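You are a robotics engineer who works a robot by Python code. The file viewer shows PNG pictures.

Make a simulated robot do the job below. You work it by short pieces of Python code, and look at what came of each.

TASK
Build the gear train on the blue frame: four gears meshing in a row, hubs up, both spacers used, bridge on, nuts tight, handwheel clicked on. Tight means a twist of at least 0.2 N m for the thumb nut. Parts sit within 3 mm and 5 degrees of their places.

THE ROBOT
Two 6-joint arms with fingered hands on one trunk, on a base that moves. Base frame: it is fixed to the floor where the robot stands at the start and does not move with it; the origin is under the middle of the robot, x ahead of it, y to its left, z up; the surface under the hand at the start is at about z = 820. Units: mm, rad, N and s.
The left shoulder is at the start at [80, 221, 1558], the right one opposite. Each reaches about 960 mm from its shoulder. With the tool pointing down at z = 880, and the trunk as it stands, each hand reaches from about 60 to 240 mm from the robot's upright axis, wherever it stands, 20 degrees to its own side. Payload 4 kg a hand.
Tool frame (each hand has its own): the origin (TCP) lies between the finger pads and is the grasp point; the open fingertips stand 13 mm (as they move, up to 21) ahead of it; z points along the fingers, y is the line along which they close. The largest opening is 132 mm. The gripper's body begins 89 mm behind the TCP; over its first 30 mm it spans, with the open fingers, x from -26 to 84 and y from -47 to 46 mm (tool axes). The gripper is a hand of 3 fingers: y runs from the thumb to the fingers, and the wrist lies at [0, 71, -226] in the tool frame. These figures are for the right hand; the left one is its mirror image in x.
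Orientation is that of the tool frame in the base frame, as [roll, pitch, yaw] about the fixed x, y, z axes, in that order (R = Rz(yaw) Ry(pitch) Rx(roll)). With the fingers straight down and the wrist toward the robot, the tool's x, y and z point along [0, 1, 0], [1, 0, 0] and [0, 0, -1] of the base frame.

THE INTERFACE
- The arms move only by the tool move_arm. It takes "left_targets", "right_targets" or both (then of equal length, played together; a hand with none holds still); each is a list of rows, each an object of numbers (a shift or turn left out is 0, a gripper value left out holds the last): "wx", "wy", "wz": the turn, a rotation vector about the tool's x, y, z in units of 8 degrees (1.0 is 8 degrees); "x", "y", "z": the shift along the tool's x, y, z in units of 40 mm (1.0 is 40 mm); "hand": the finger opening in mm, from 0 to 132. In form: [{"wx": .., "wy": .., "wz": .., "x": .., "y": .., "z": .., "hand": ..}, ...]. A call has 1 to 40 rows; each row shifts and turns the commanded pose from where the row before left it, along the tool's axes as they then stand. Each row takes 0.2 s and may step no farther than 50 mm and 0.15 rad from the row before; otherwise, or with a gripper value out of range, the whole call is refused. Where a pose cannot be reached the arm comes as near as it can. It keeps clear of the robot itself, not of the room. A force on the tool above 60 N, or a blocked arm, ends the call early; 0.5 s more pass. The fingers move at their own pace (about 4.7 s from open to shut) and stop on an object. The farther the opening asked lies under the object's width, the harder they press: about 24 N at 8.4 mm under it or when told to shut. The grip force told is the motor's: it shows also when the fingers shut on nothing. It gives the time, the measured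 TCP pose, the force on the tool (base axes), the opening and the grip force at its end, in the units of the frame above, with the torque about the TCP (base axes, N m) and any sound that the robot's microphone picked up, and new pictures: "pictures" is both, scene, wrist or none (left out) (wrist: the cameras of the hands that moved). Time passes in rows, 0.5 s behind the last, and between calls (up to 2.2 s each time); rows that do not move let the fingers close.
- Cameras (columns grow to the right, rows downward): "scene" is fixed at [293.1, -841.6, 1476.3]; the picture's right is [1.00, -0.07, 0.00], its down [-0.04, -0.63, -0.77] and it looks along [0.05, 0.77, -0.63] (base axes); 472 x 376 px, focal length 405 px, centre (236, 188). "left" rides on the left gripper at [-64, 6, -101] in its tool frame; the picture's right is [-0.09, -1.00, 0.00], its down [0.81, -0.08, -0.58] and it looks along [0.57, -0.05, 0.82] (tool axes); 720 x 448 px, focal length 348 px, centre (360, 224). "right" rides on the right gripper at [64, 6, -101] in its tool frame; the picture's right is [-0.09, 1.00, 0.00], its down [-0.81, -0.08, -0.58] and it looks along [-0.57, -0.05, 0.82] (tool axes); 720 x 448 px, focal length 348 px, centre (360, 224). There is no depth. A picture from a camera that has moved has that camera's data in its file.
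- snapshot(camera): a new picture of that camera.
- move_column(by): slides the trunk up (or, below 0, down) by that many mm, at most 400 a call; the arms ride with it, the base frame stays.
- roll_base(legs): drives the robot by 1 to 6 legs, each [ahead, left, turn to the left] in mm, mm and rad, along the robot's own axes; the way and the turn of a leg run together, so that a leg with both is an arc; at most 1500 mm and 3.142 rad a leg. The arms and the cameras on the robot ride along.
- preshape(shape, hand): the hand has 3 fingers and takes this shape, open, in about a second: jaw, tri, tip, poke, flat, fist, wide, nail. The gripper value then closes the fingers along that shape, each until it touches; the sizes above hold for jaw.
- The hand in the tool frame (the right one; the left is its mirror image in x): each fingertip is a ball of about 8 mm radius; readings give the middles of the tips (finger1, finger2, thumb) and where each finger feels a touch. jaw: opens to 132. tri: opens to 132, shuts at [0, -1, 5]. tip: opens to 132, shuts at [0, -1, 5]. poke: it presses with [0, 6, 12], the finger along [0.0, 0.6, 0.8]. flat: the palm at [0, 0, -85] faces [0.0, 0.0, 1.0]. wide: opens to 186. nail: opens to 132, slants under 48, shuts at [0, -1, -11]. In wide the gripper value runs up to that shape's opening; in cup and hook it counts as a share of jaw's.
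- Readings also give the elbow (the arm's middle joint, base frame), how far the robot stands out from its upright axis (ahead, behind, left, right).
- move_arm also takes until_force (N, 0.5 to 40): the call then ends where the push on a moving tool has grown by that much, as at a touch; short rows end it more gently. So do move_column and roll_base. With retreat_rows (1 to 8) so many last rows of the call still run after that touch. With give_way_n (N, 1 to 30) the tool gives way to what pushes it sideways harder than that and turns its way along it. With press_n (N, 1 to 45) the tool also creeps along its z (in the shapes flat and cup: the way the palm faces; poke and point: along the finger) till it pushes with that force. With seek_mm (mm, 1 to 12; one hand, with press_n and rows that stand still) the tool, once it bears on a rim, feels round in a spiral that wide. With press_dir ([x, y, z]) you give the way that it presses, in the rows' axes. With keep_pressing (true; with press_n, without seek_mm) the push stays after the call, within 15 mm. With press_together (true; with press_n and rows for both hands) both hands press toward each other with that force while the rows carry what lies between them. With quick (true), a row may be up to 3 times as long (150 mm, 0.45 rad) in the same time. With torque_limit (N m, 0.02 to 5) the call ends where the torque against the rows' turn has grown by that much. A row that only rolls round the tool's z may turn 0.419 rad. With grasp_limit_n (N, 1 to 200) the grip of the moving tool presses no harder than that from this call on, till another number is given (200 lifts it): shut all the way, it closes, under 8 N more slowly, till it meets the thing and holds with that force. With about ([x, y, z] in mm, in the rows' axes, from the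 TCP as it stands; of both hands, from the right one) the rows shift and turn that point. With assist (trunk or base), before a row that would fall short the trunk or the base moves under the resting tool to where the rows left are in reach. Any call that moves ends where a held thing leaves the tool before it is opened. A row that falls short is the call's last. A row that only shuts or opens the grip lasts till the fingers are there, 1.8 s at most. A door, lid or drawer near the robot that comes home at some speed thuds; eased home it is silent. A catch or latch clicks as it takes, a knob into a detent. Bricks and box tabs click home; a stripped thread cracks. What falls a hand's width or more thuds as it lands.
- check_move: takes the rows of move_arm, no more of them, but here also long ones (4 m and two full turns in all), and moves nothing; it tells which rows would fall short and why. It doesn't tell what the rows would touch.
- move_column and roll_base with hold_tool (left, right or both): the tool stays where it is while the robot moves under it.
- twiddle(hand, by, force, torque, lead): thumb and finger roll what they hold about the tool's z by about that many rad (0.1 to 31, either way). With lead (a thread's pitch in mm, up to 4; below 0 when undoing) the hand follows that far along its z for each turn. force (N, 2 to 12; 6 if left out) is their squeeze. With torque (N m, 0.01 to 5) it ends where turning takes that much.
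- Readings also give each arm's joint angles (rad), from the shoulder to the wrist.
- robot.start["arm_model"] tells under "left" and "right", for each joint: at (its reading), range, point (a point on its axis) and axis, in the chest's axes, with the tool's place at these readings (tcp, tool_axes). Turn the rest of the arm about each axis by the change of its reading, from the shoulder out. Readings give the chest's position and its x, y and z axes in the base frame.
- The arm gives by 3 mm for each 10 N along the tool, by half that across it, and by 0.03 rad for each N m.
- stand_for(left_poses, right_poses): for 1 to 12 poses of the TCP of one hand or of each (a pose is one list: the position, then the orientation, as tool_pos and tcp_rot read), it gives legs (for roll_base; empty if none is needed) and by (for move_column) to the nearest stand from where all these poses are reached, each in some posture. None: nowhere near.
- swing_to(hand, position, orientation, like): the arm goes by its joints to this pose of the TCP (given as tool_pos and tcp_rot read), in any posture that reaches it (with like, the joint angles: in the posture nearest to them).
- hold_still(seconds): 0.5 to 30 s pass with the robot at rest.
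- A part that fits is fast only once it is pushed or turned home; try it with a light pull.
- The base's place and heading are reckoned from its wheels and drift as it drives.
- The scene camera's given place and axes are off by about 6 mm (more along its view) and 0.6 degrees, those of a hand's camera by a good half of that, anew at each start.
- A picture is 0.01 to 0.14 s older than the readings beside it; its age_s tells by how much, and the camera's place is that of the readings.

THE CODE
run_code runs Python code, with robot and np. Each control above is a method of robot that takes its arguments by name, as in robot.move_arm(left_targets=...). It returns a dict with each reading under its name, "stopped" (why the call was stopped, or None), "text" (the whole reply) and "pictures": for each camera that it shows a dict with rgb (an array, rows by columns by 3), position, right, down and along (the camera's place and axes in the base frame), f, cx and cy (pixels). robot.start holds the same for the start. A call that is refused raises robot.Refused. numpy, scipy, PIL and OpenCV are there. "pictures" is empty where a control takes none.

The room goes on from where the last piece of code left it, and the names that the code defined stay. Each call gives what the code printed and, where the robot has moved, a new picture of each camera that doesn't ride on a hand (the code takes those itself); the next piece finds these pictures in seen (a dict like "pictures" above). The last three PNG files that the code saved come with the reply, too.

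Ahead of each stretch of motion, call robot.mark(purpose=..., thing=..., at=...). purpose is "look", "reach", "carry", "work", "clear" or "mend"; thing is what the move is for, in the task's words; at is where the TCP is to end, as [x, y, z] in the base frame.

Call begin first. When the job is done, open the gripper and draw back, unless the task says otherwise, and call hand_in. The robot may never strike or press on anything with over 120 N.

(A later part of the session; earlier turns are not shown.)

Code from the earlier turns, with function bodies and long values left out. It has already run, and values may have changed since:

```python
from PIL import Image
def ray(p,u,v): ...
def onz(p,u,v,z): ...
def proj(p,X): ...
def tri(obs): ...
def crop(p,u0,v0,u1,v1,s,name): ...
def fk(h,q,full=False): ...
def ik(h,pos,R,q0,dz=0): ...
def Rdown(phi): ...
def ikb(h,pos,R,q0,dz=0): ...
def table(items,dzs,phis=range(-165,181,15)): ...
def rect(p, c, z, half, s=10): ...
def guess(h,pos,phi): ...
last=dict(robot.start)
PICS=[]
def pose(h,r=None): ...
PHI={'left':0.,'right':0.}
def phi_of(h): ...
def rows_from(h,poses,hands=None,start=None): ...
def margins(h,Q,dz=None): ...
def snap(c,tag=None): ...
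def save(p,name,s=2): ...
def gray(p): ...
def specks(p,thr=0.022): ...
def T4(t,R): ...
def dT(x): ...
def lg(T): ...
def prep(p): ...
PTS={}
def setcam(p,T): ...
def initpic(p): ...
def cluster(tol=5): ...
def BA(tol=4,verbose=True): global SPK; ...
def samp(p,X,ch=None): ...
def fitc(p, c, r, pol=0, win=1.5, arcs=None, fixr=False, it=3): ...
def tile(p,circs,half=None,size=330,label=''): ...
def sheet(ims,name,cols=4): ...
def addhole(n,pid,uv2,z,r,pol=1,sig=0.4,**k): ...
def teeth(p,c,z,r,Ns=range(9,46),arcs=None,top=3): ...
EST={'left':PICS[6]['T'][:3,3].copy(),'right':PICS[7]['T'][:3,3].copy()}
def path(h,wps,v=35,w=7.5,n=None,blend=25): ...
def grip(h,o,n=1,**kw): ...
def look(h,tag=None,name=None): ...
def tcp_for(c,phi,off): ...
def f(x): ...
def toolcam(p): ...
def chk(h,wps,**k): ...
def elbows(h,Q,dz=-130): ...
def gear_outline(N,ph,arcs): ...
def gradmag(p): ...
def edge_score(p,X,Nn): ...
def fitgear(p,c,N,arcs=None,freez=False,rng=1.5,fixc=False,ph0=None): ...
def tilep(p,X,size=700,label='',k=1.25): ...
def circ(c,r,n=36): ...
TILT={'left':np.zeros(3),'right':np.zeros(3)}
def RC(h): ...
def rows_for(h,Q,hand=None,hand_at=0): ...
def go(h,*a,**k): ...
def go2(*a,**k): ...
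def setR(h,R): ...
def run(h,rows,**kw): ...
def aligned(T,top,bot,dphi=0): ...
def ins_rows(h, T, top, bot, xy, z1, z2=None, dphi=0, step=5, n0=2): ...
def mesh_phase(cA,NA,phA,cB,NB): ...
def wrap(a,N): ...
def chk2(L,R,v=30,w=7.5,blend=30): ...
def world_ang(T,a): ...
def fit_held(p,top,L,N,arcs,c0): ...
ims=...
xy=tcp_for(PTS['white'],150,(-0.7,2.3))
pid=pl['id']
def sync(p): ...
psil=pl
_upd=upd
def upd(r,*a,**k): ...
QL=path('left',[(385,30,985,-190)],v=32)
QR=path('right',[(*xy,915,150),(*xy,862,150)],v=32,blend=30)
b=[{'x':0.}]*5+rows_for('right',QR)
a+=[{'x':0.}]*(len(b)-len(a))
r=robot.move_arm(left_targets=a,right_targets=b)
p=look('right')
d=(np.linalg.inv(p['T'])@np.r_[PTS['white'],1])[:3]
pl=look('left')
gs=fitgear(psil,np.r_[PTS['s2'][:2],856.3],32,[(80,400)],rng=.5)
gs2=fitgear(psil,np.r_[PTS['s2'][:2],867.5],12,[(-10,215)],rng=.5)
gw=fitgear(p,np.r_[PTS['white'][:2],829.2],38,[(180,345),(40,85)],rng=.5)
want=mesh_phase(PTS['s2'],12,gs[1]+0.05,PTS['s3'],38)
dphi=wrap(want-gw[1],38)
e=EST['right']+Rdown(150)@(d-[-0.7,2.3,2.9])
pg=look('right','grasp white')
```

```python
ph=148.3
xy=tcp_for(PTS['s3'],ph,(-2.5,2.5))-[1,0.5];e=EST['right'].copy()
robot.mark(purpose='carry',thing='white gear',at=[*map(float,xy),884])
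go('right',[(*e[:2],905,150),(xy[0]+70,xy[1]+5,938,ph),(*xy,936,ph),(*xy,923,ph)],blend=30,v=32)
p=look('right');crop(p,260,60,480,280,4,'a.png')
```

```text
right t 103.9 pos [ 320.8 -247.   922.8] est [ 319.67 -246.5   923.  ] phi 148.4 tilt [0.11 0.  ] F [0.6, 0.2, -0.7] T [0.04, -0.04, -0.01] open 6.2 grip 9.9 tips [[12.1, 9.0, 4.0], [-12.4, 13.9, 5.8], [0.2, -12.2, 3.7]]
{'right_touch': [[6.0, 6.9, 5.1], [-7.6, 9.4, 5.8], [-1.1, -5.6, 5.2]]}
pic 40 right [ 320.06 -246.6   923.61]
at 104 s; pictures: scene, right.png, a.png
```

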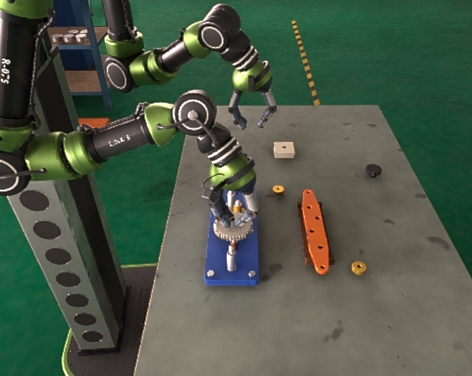

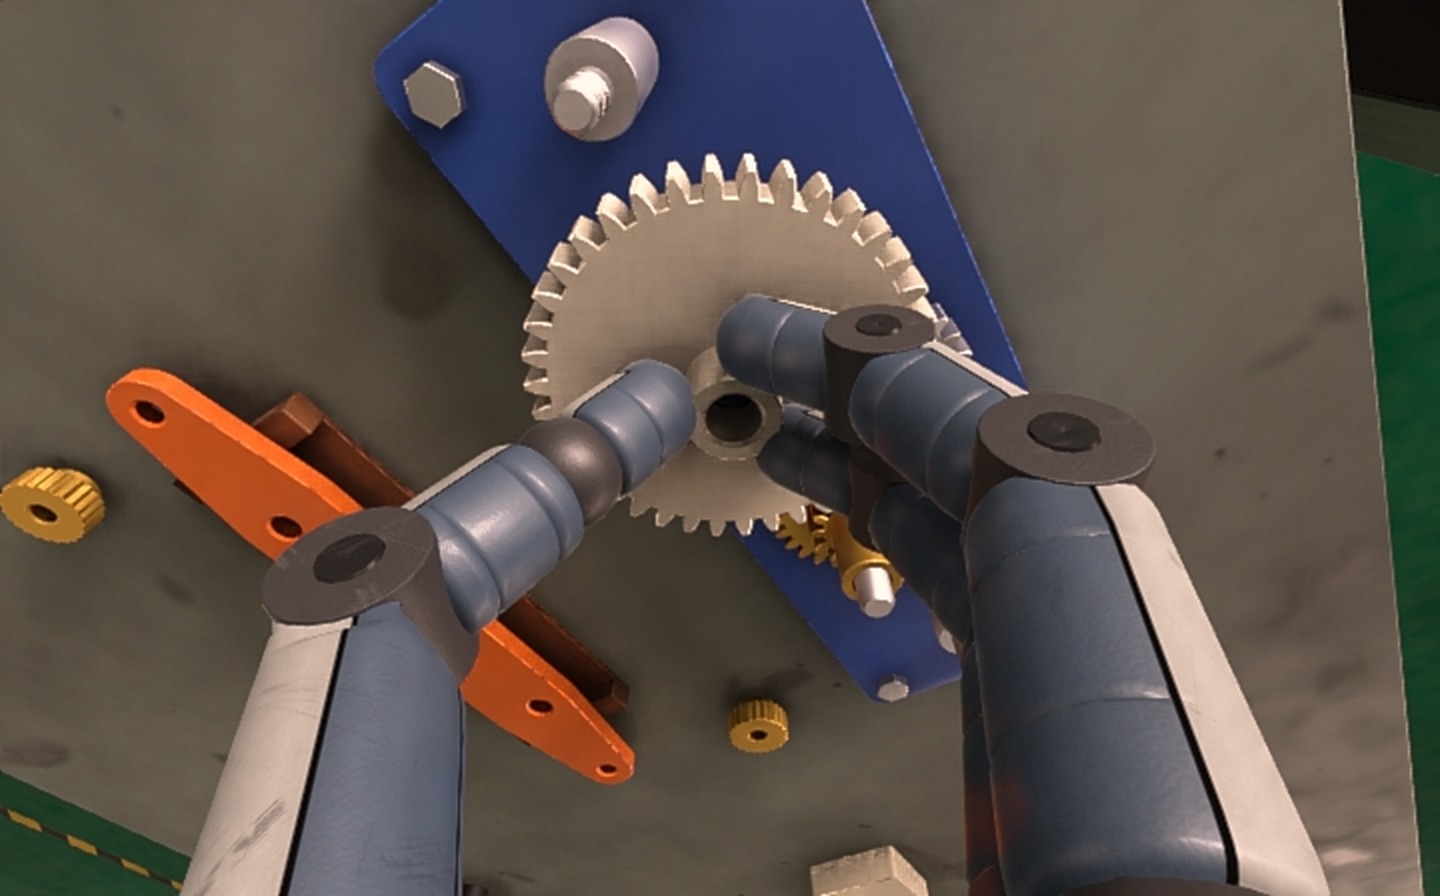

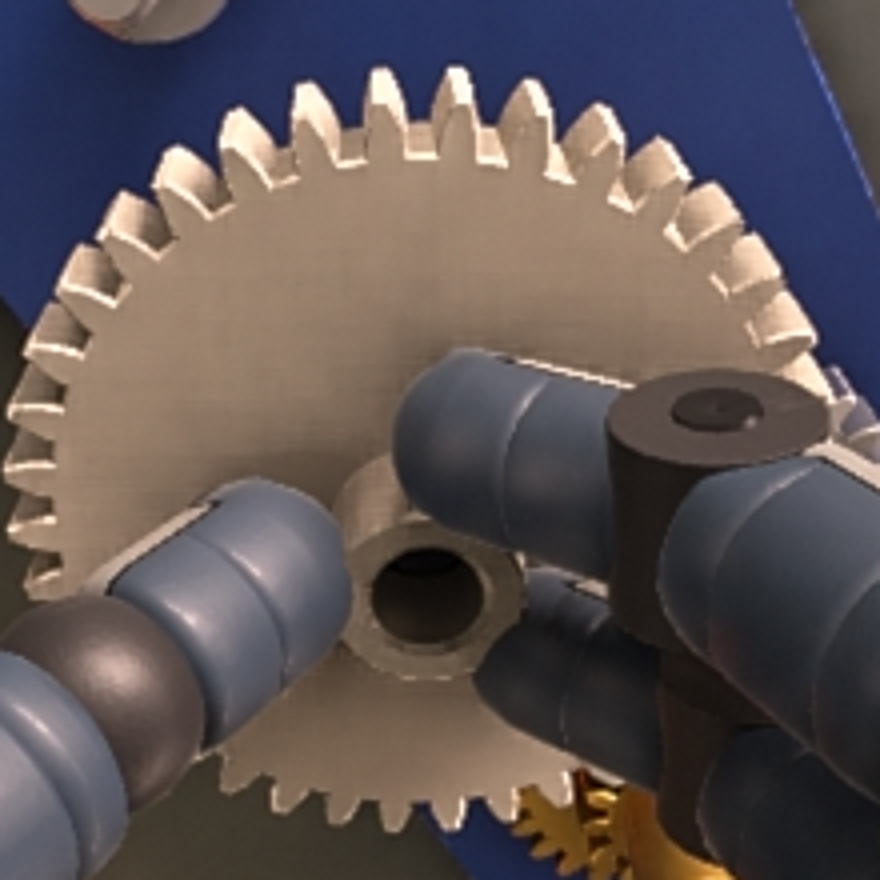

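```python
pid=p['id']
ims=[addhole('s1',pid,None,891,3.8,pol=0,win=.8,fixr=True,sig=.6),addhole('studR',pid,None,901.7,3.05,pol=0,win=.7),addhole('b6',pid,None,839,4.2),addhole('b5',pid,None,839,5.1),addhole('b2',pid,None,839,5.1),addhole('nut2',pid,None,835.3,4.1),addhole('nut1',pid,None,835.3,4.1)]
BA(2.5,False);print(PTS['nut2'],p['T'][:3,3],pg['T'][:3,3])
q=toolcam(p);zg=pg['T'][2,3]
c,r,e_=fitc(q,onz(q,260+428/4,60+596/4,zg-PTS['white'][2]),5.1,pol=1,win=0.7);print(c,r,e_)
g=fitgear(q,[c[0],c[1],zg-829.2],38,[(-105,55),(165,205)]);print(g[:3])
a,phs,im=fit_held(p,c,PTS['white'][2]-829.2,38,[(-105,55),(165,205)],g[0]);im.save('b.png');sheet(ims,'a.png',7)
dphi=wrap(want-world_ang(p['T'],phs),38);print(a,c+a*22.1,dphi)
print('s3 in tool',np.linalg.inv(p['T'])@np.r_[PTS['s3'],1])
```

```text
s1 40 [ 334.52 -151.28  891.  ] 3.8 0.09
studR 40 [ 311.62 -296.72  901.7 ] 3.06 0.06
b6 40 [ 495.94 -312.93  839.  ] 4.15 0.05
b5 40 [ 504.08 -258.56  839.  ] 5.16 0.09
b2 40 [ 506.81 -128.99  839.  ] 4.96 0.13
nut2 40 [ 572.74 -313.94  835.3 ] 4.14 0.18
nut1 40 [445.12 -48.22 835.3 ] 3.96 0.09
mounts {'left': array([ 3.93, -2.27,  0.82, -0.79, -3.25, -0.33]), 'right': array([ 0.64,  0.32, -1.87,  3.98,  0.74, -1.8 ])} sd [0.28 0.9  1.24 0.54 0.62 0.58 0.28 0.91 1.24 0.61 0.61 0.61 1.51] table 819.84 n 474 med err 0.114
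[ 572.41 -314.33  835.25] [ 320.17 -246.78  923.31] [ 718.99 -221.16  844.69]
[-2.47  3.03  2.77] 5.114577365783625 0.03339218563538893
(array([-2.5 ,  2.51, 15.49]), np.float64(9.238514311966211), np.float64(1.328588157880225))
0 [-2.14  2.81 15.49] 0.08 1.283
1 [-2.85  2.72 15.5 ] 9.4 1.326
2 [-2.25  2.65 15.49] 9.27 1.277
3 [-2.83  2.67 15.49] 9.34 1.31
4 [-2.21  2.66 15.49] 9.3 1.261
[ 0.01 -0.03  1.  ] [-2.27  2.39 24.86] -0.5255451864078751
s3 in tool [-3.42  2.59 32.35  1.  ]
at 104 s; pictures: b.png
```

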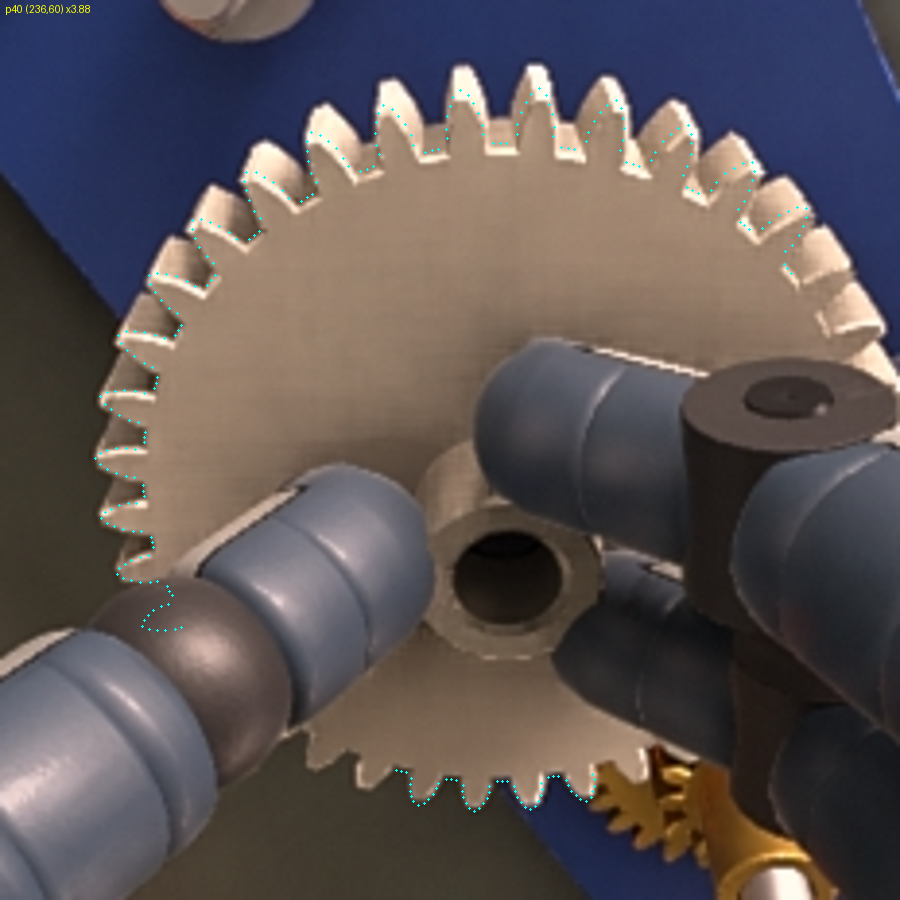

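```python
rows=ins_rows('right',p['T'],(-2.47,3.03,2.77),(-2.55,2.45,24.9),PTS['s3'],894,857.3,dphi=-0.5,step=5)
run('right',rows,until_force=5)
p=look('right');crop(p,260,60,510,310,4,'a.png')
```

```text
right t 106.3 pos [ 321.3 -246.1  883.6] est [ 320.56 -245.95  881.83] phi 147.8 tilt [-1.27  0.73] F [-0.1, -2.4, 2.6] T [-0.02, -0.03, 0.01] open 6.6 grip 10.4 tips [[12.1, 9.0, 4.0], [-12.4, 13.9, 5.8], [0.2, -12.2, 3.7]]
{'right_touch': [[6.0, 6.5, 4.8], [-8.1, 10.0, 5.9], [-0.8, -6.4, 6.0]]}
pic 41 right [ 321.25 -246.91  883.48]
at 106 s; pictures: scene, right.png, a.png
```

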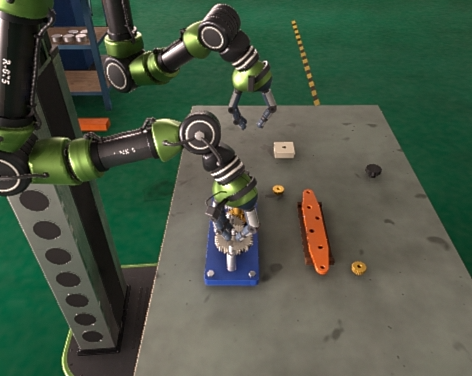

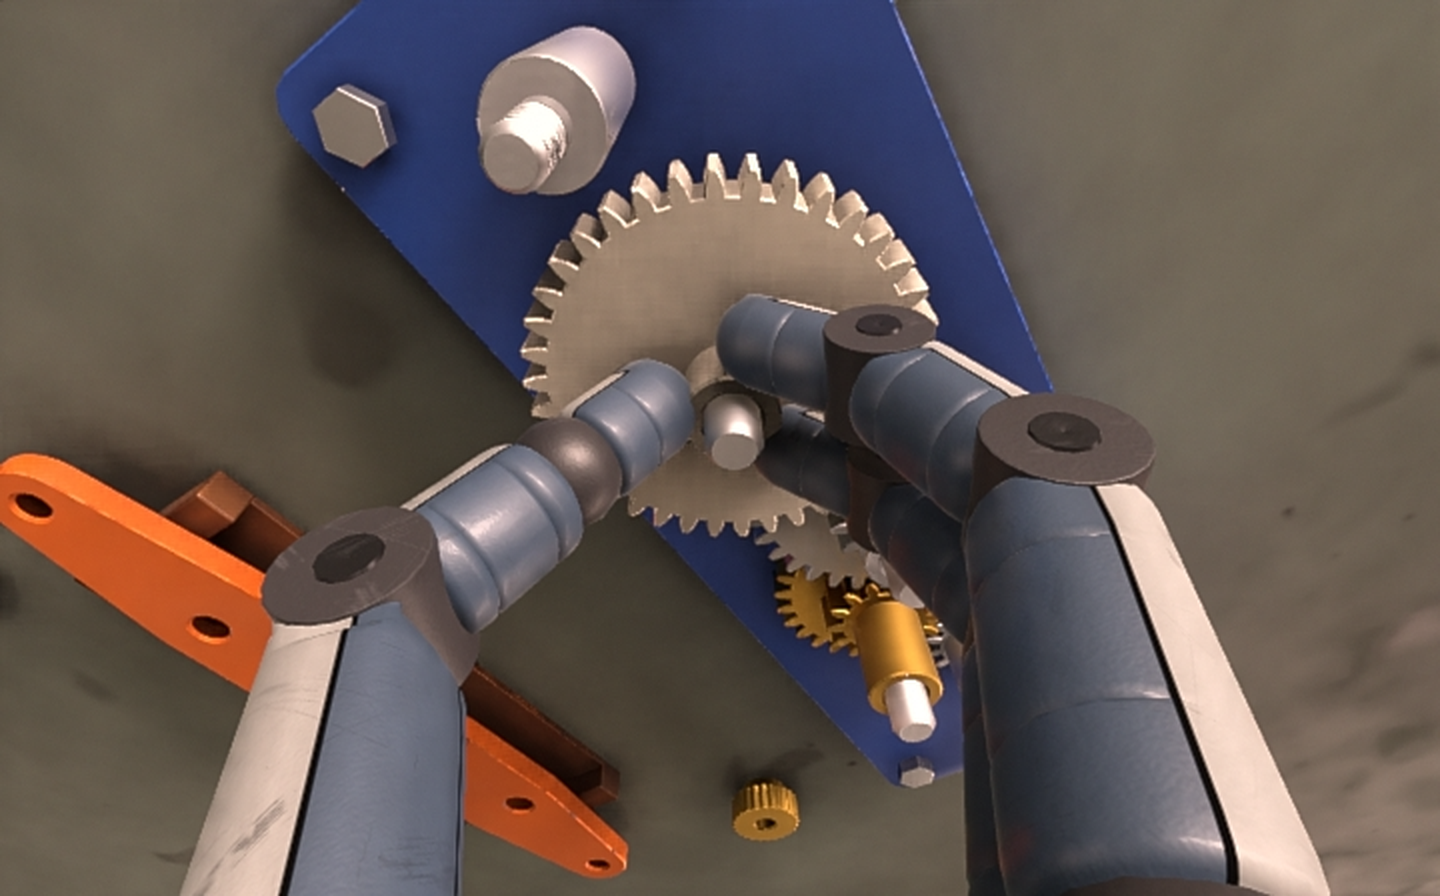

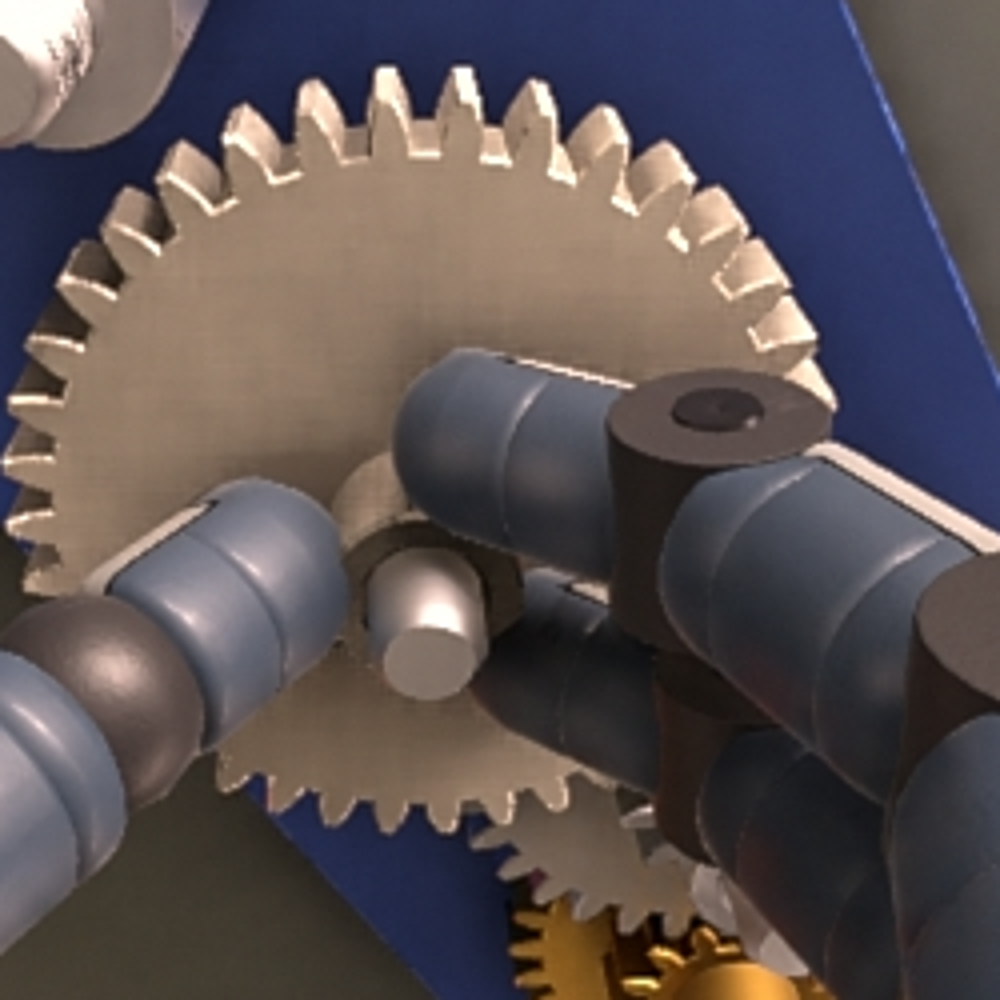

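```python
cB=(PTS['b1']+PTS['b6'])/2;print(cB,PTS['b1'],PTS['b6'],PTS['studL'],PTS['studR'])
sheet([Image.fromarray(rect(PICS[i],cB,840,(45,145),5)) for i in(2,5,36,23)],'a.png',1)
crop(PICS[12],0,100,180,300,6,'b.png')
for ph in(175,173,170):
    print(ph,chk('right',[(321,-246,935,150),(506,-194,915,ph),(506,-194,841,ph),(506,-194,935,ph),(322,-177,935,ph),(322,-177,890,ph)],v=35,blend=5))
```

```text
[ 506.19 -193.74  839.03] [516.73 -74.25 839.05] [ 495.65 -313.23  839.02] [332.43 -57.67 902.39] [ 311.66 -296.93  901.6 ]
175 (21, 0.03, 'every row is in reach')
173 (21, 0.07, 'every row is in reach')
170 (21, 0.13, 'every row is in reach')
at 106 s; pictures: scene, a.png, b.png
```

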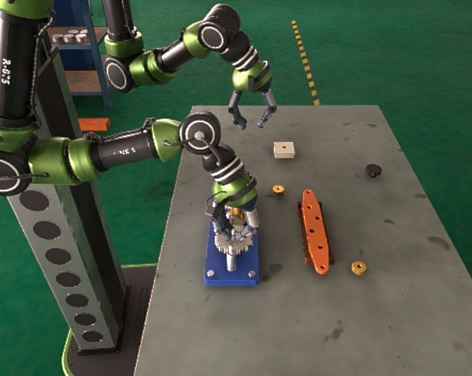

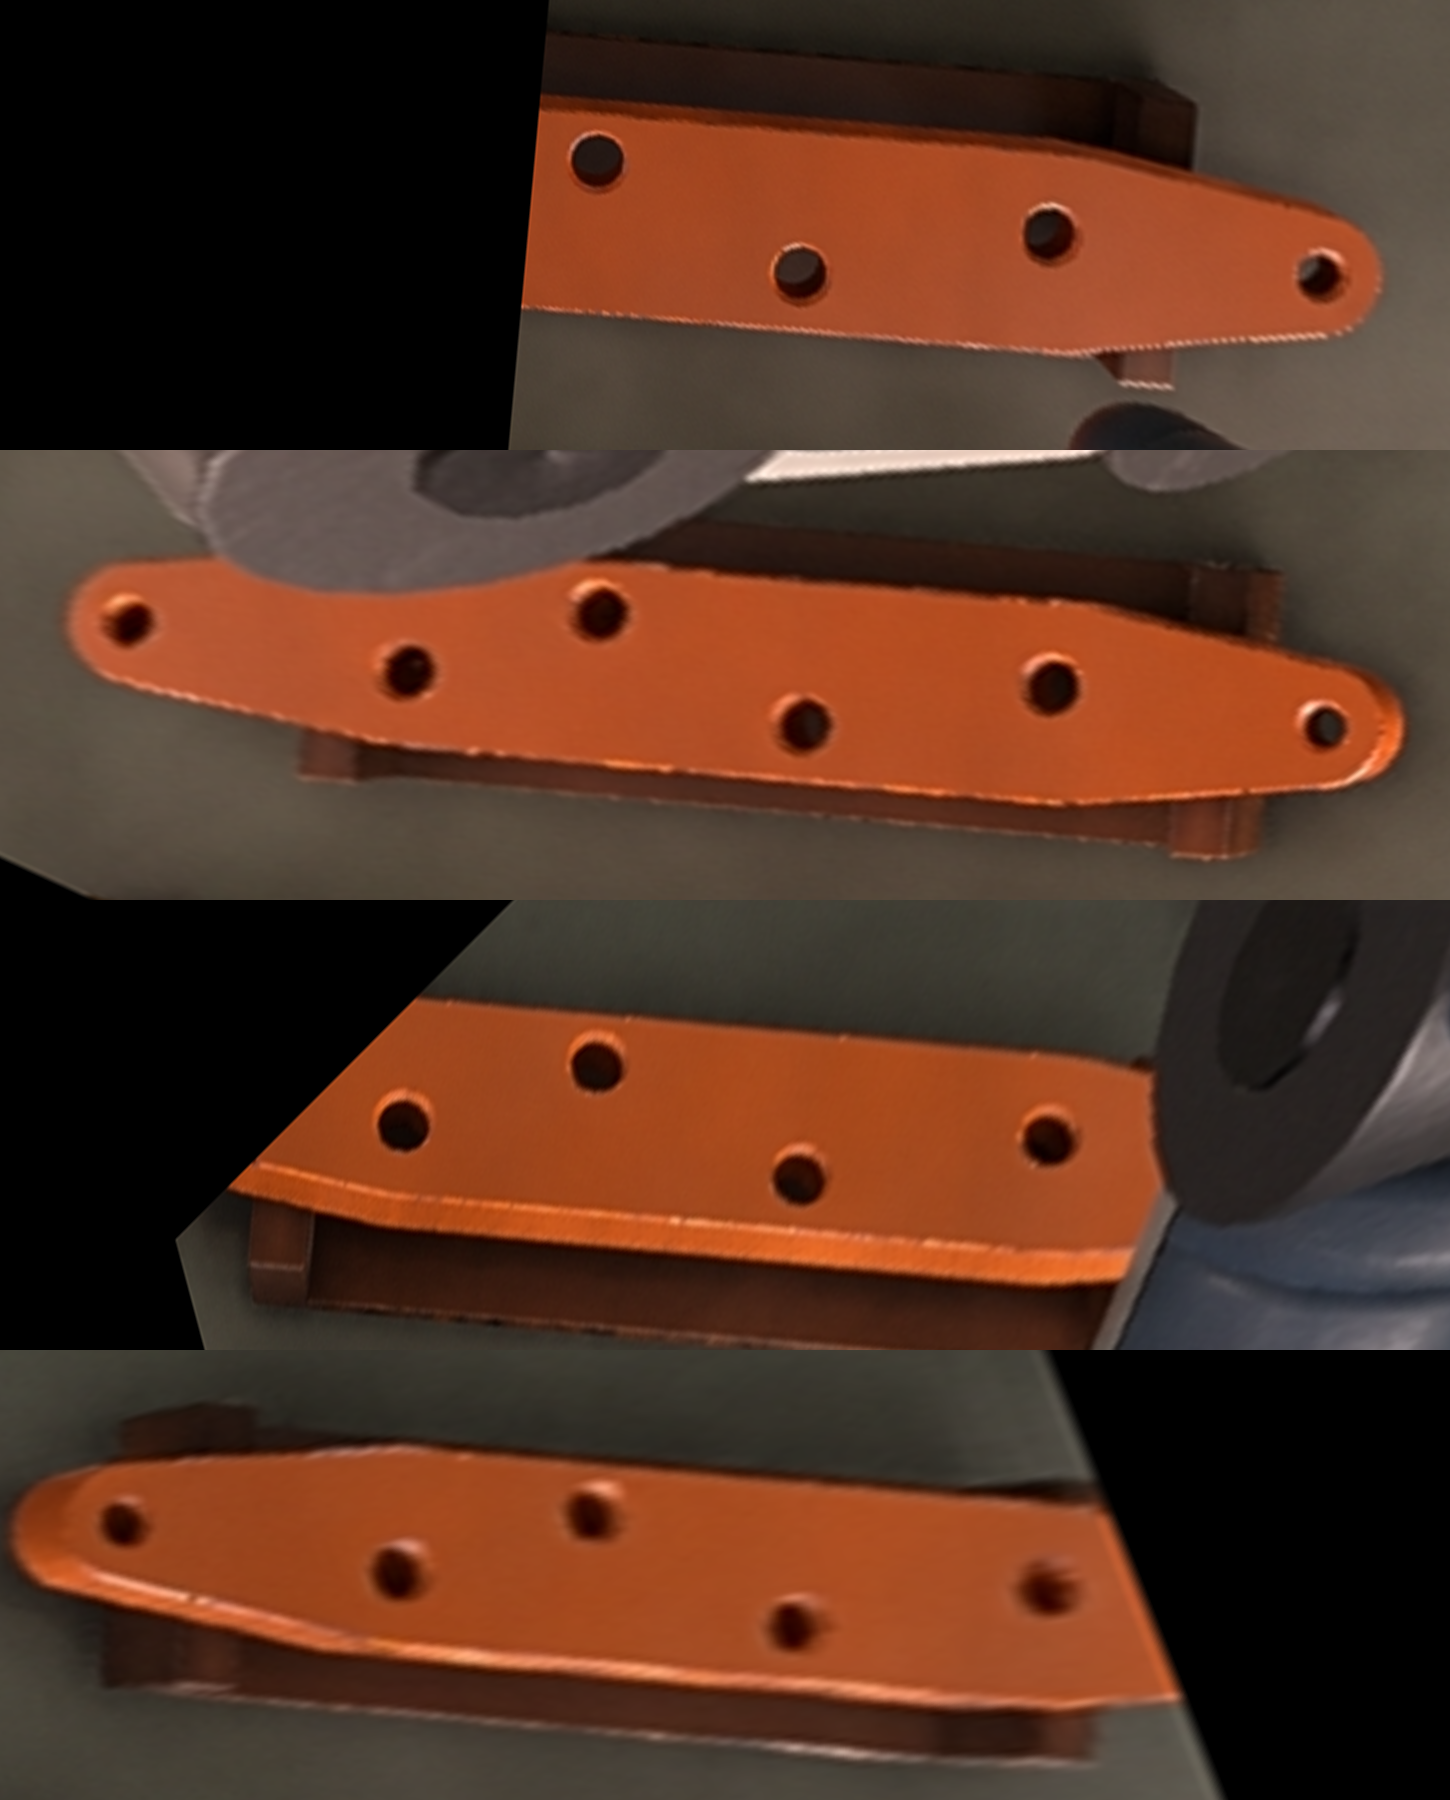

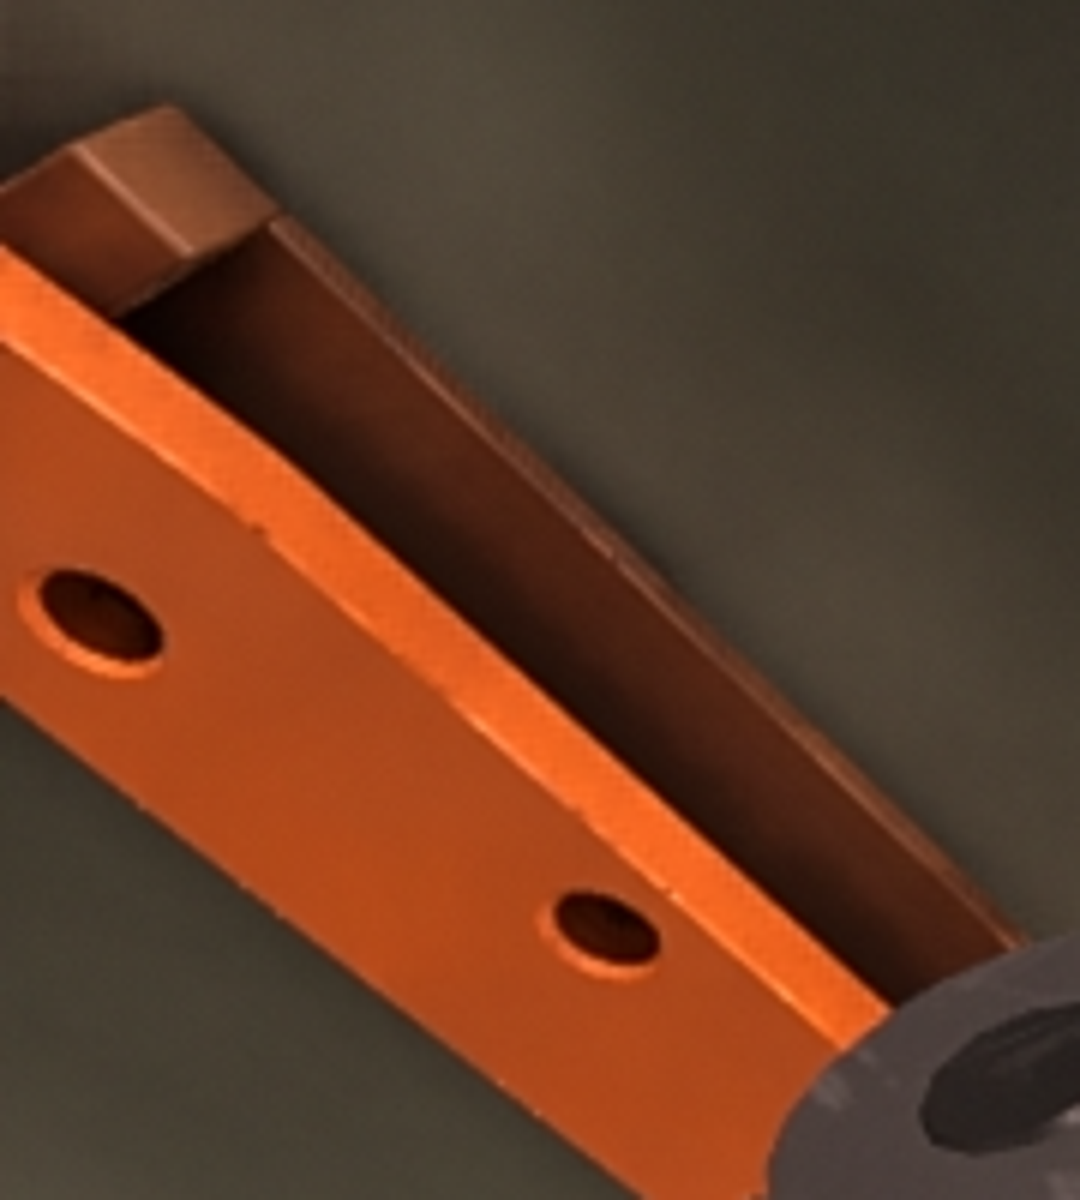

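```python
robot.mark(purpose='clear',thing='white gear',at=[321,-246,930])
grip('right',22)
pb=look('right','white placed',name='b.png')
xy=np.array([507,-193.8])-[1,0]
robot.mark(purpose='reach',thing='bridge',at=[507,-193.8,841])
go('right',[(*EST['right'][:2],932,148),(*xy,915,174.9),(*xy,861,174.9)],hand=56,hand_at=2,blend=25,v=30)
p=look('right');pl=look('left');crop(pl,230,220,410,440,5,'a.png')
```

```text
right t 108.0 pos [ 321.6 -245.5  881.3] est [ 320.56 -245.95  881.83] phi 147.8 tilt [-1.41  0.62] F [0.4, 0.2, 0.0] T [-0.05, -0.02, 0.01] open 20.2 grip 0.0 tips [[12.5, 12.7, 2.6], [-12.1, 14.9, 2.7], [-0.3, -14.0, 0.8]]
{'left_mean force': [0.16, 0.13, 0.3], 'right_mean force': [0.06, -0.97, 2.18], 'right_touch': [[6.2, 8.3, 2.7], [-7.8, 10.3, 3.6], [-0.2, -6.2, 2.7]]}
pic 42 right [ 320.64 -244.92  881.36]
right t 111.0 pos [ 507.5 -193.4  861.7] est [ 506.  -193.8  861. ] phi 174.9 tilt [0.22 0.15] F [0.1, -0.2, 0.3] T [0.03, 0.01, 0.04] open 55.5 grip 0.2 tips [[12.3, 35.1, 5.3], [-12.1, 36.4, 4.9], [0.7, -37.6, 3.7]]
pic 43 right [ 507.63 -193.93  861.  ]
pic 44 left [383.93  30.55 985.01]
at 111 s; pictures: scene, right.png, left.png, a.png
```

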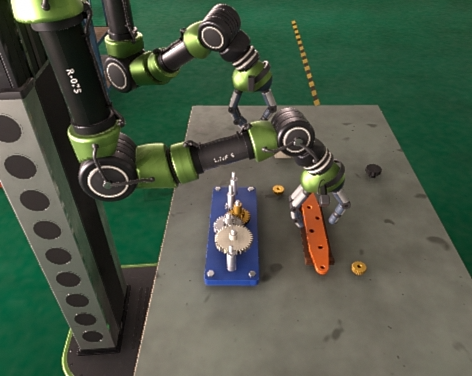

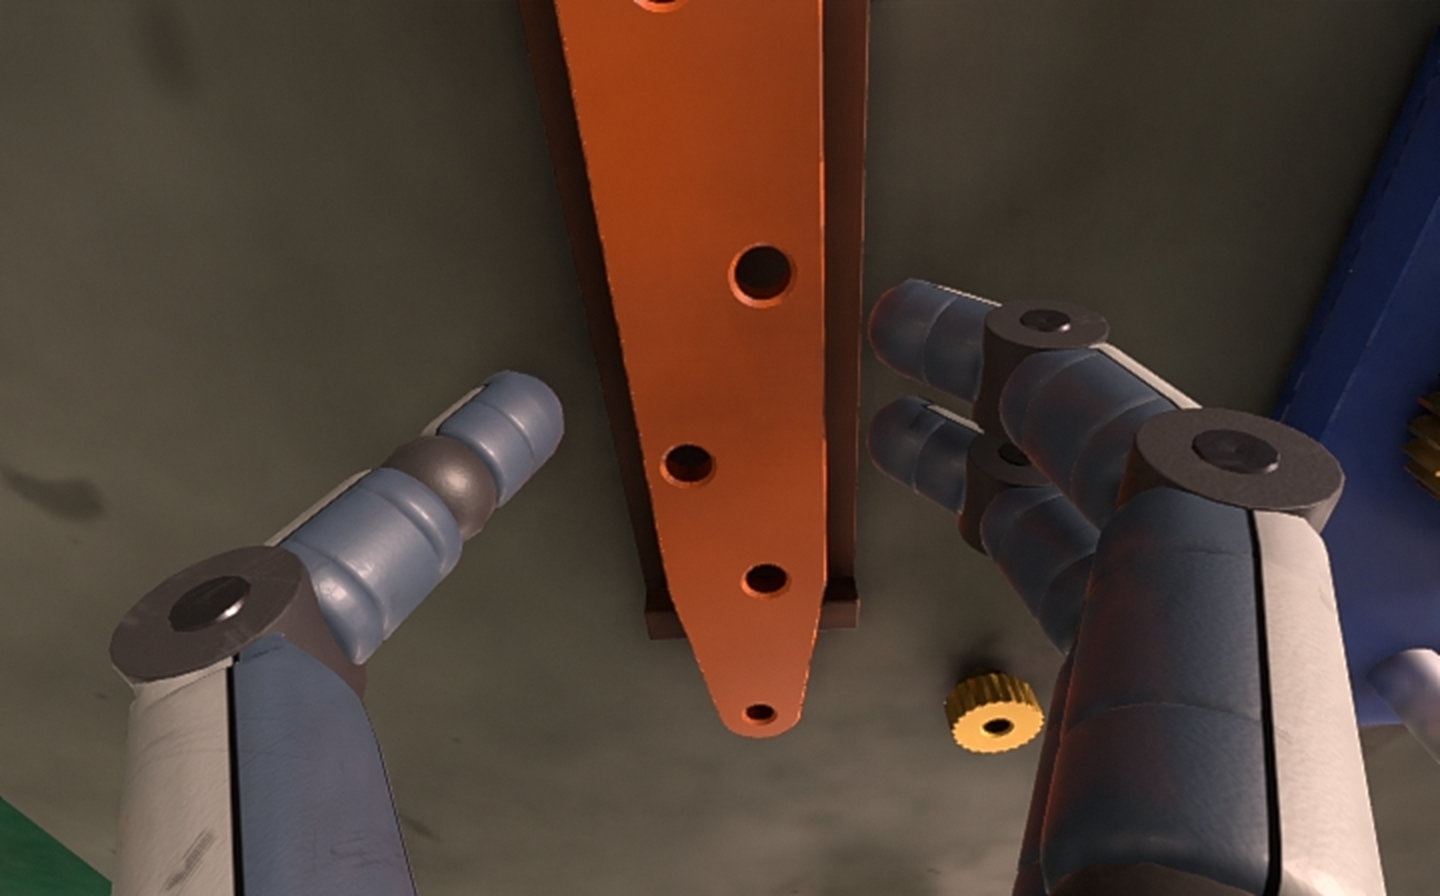

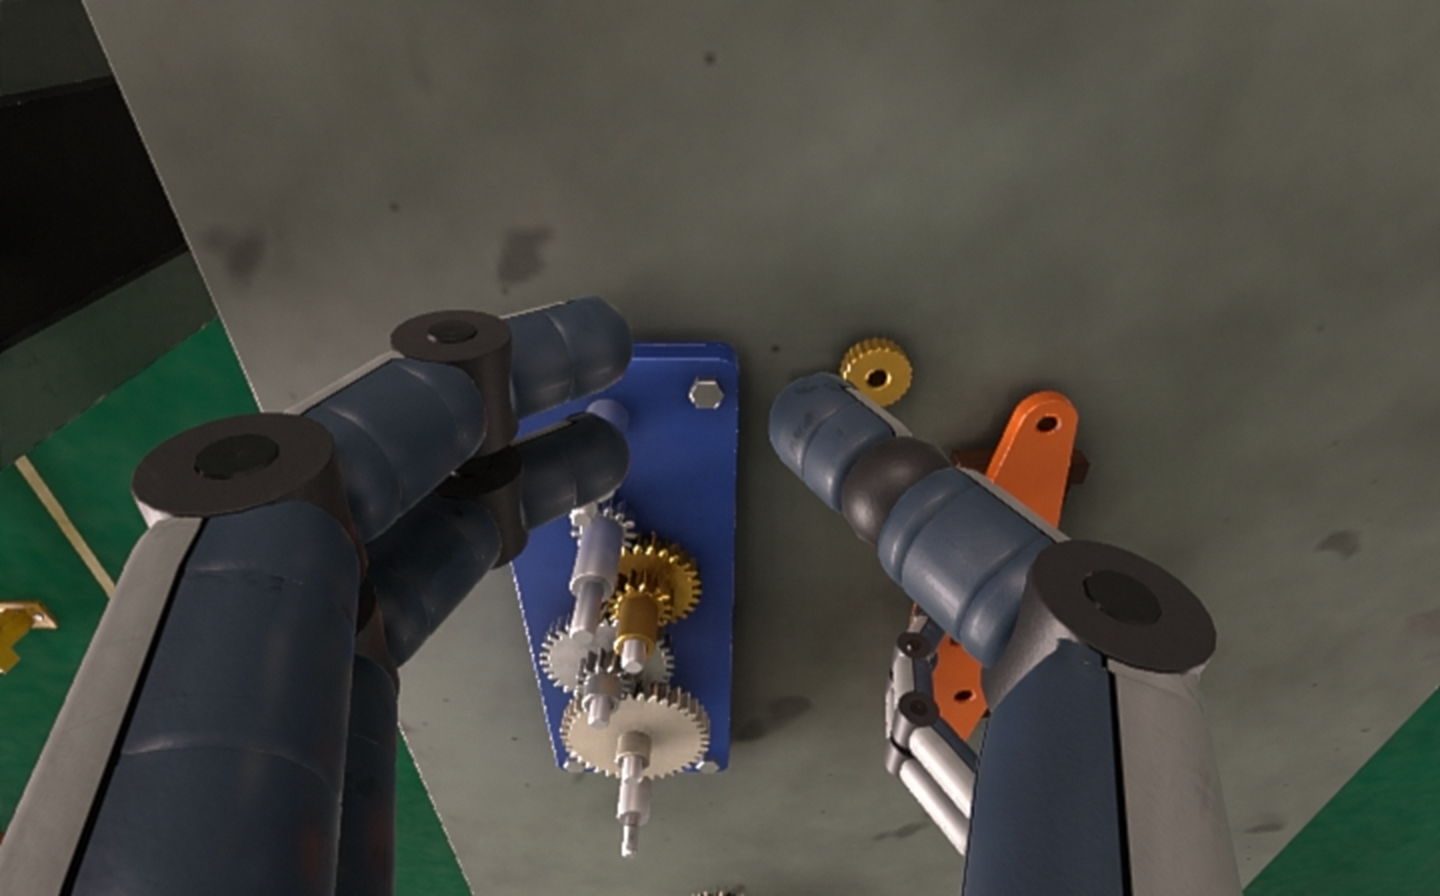

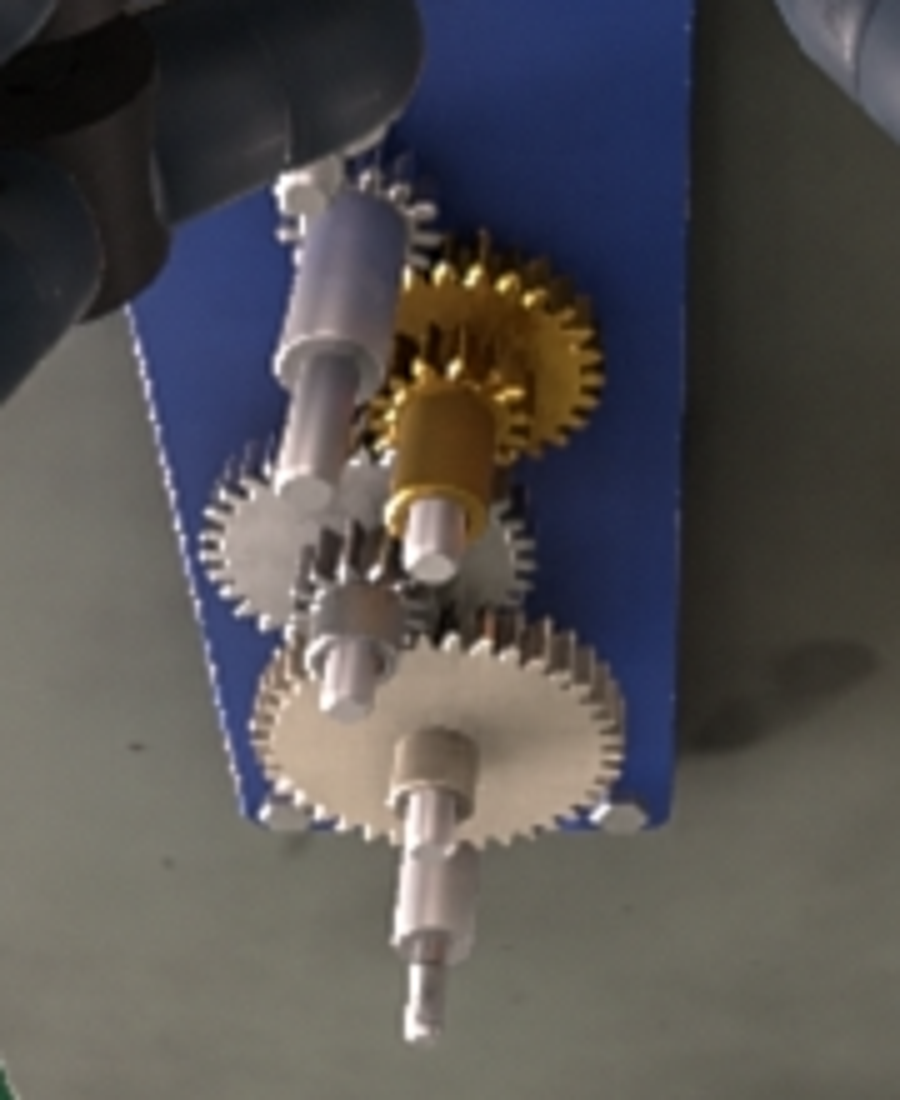

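```python
pid=p['id']
ims=[addhole(n,pid,None,839,4.2 if n=='b1' else 5.1) for n in('b1','b2','b3','b4')]+[addhole('nut1',pid,None,835.3,4.1)]
pid=pl['id']
ims+=[addhole('b1',pid,None,839,4.2),addhole('nut1',pid,None,835.3,4.1),addhole('b5',pid,None,839,5.1,sig=.6)]
BA(2.5,False);sheet(ims,'a.png')
Ti=np.linalg.inv(p['T'])
for n in('b1','b2','b3','b4','b5','b6'):print(n,(Ti@np.r_[PTS[n],1])[:3])
q=toolcam(p);zt=p['T'][2,3]-840
print([onz(q,u/2,v/2,zt) for u,v in((571,100),(640,450),(822,100),(825,450))])
X=np.r_[circ(np.r_[PTS['s3'][:2],867.3],40,72),circ(np.r_[PTS['s3'][:2],881],9),circ(np.r_[PTS['s2'][:2],881],9),circ(np.r_[PTS['s1'][:2],881],9),circ(np.r_[PTS['hole'][:2],881],9),circ(np.r_[PTS['hole'][:2],906.3],4)]
tilep(pl,X,1100).save('b.png')
```

```text
b1 43 [516.4  -75.21 839.  ] 4.04 0.09
b2 43 [ 506.6  -130.33  839.  ] 5.16 0.05
b3 43 [ 518.46 -169.01  839.  ] 5.22 0.04
b4 43 [ 495.96 -209.62  839.  ] 5.26 0.04
nut1 43 [444.81 -48.71 835.3 ] 4.9 0.09
b1 44 [516.86 -74.54 839.  ] 4.06 0.09
nut1 44 [445.54 -48.95 835.3 ] 4.04 0.09
b5 44 [ 503.76 -259.24  839.  ] 4.78 0.12
mounts {'left': array([ 3.9 , -2.28,  0.85, -0.83, -3.18, -0.45]), 'right': array([ 0.65,  0.36, -1.82,  3.96,  0.5 , -1.82])} sd [0.27 0.9  1.23 0.52 0.6  0.56 0.27 0.9  1.23 0.59 0.59 0.58 1.51] table 819.82 n 510 med err 0.117
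b1 [-119.59    1.82   22.5 ]
b2 [-63.62   6.72  22.33]
b3 [-26.04  -8.49  22.32]
b4 [16.54 10.32 22.2 ]
b5 [65.54 -1.93 22.18]
b6 [120.36   1.5   22.05]
[array([ 48.74, -18.86,  21.23]), array([-20.49, -18.59,  21.23]), array([45.06, 21.4 , 21.23]), array([-24.16,  21.55,  21.23])]
at 111 s; pictures: a.png, b.png
```

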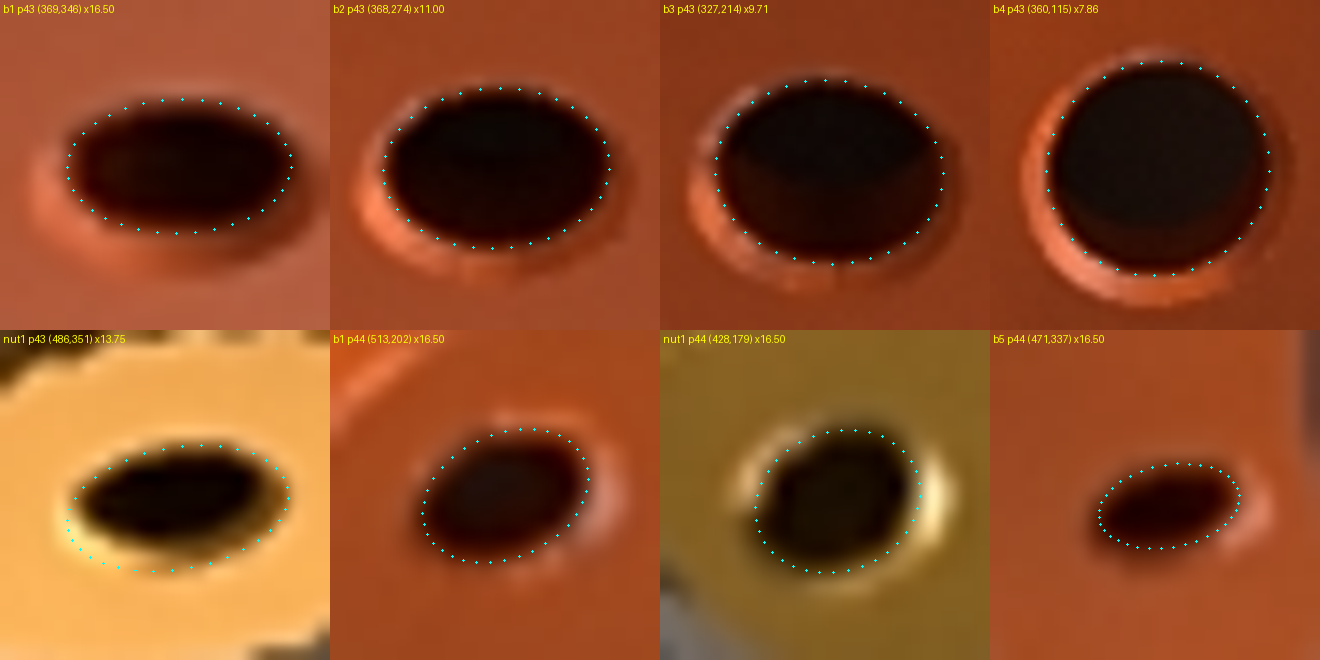

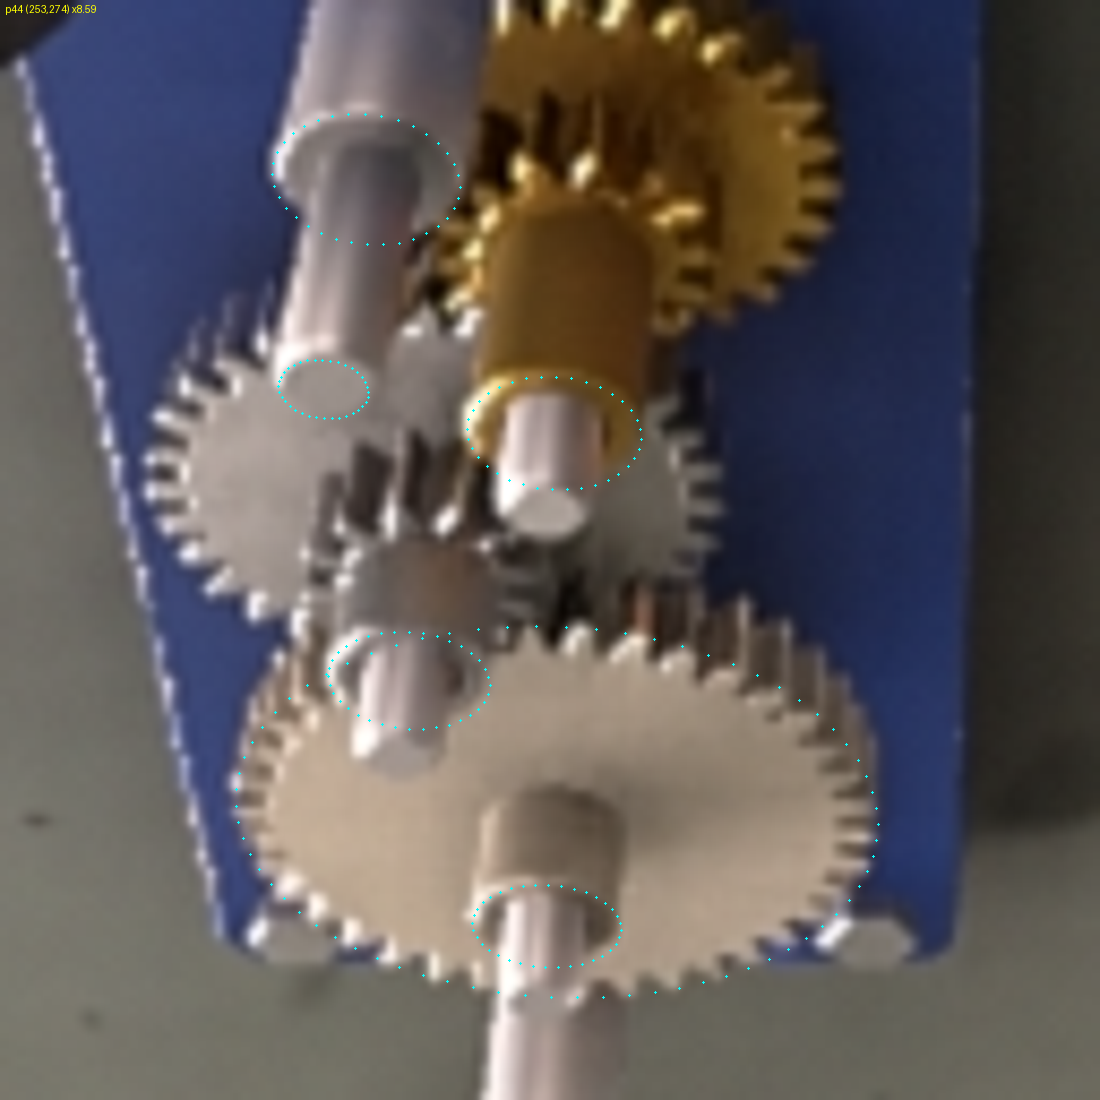

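```python
BR={n:PTS[n].copy() for n in('b1','b2','b3','b4','b5','b6')}
e=EST['right']+Rdown(174.9)@[0.6,1.6,20.6]
go('right',[(*e,174.9)],v=12,hand=48)
grip('right',0,n=3,grasp_limit_n=18)
pg=look('right','grasp bridge',name='b.png')
assert 30<last['right_opening']<42
robot.mark(purpose='carry',thing='bridge',at=[322,-177,891])
sh=(PTS['s1']+PTS['s2']+PTS['s3']+PTS['hole']-BR['b2']-BR['b3']-BR['b4']-BR['b5'])[:2]/4;print(sh)
xy=e[:2]+sh
go('right',[(*e[:2],935,174.9),(*xy,936,174.9),(*xy,924,174.9)],blend=25,v=25)
p=look('right');pl=look('left',name='c.png');crop(pl,230,220,410,440,5,'c.png')
```

```text
right t 112.2 pos [ 506.3 -193.8  840.8] est [ 504.35 -194.26  840.4 ] phi 174.8 tilt [0.22 0.15] F [0.4, 0.7, -0.3] T [0.0, -0.01, 0.02] open 48.0 grip 0.2 tips [[11.3, 32.0, 4.9], [-12.0, 31.8, 4.8], [0.7, -33.2, 4.1]]
right t 113.5 pos [ 506.4 -193.8  840.4] est [ 504.35 -194.26  840.4 ] phi 174.9 tilt [0.22 0.15] F [0.1, 0.9, 0.4] T [0.0, -0.01, -0.02] open 37.1 grip 18.0 tips [[11.6, 25.5, 4.8], [-11.9, 26.5, 5.1], [-0.6, -24.4, 2.8]]
{'left_mean force': [-0.04, 0.01, 0.05], 'right_mean force': [-0.02, 0.01, 0.03], 'right_touch': [[12.2, 20.3, 5.5], [-11.9, 19.8, 4.7], [-0.2, -19.0, 3.5]]}
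pic 45 right [ 505.87 -193.69  840.46]
[-184.38   16.39]
right t 116.9 pos [ 320.8 -177.1  923. ] est [ 319.97 -177.86  924.  ] phi 174.8 tilt [0.33 0.14] F [0.3, -0.3, -1.3] T [0.01, -0.02, -0.01] open 37.1 grip 17.5 tips [[11.6, 25.5, 4.8], [-11.9, 26.5, 5.1], [-0.6, -24.4, 2.8]]
{'right_touch': [[11.7, 21.2, 5.1], [-12.6, 20.5, 4.9], [0.6, -19.3, 3.1]]}
pic 46 right [ 320.73 -177.44  923.83]
pic 47 left [383.79  30.36 985.11]
at 117 s; pictures: scene, b.png, right.png, c.png
```

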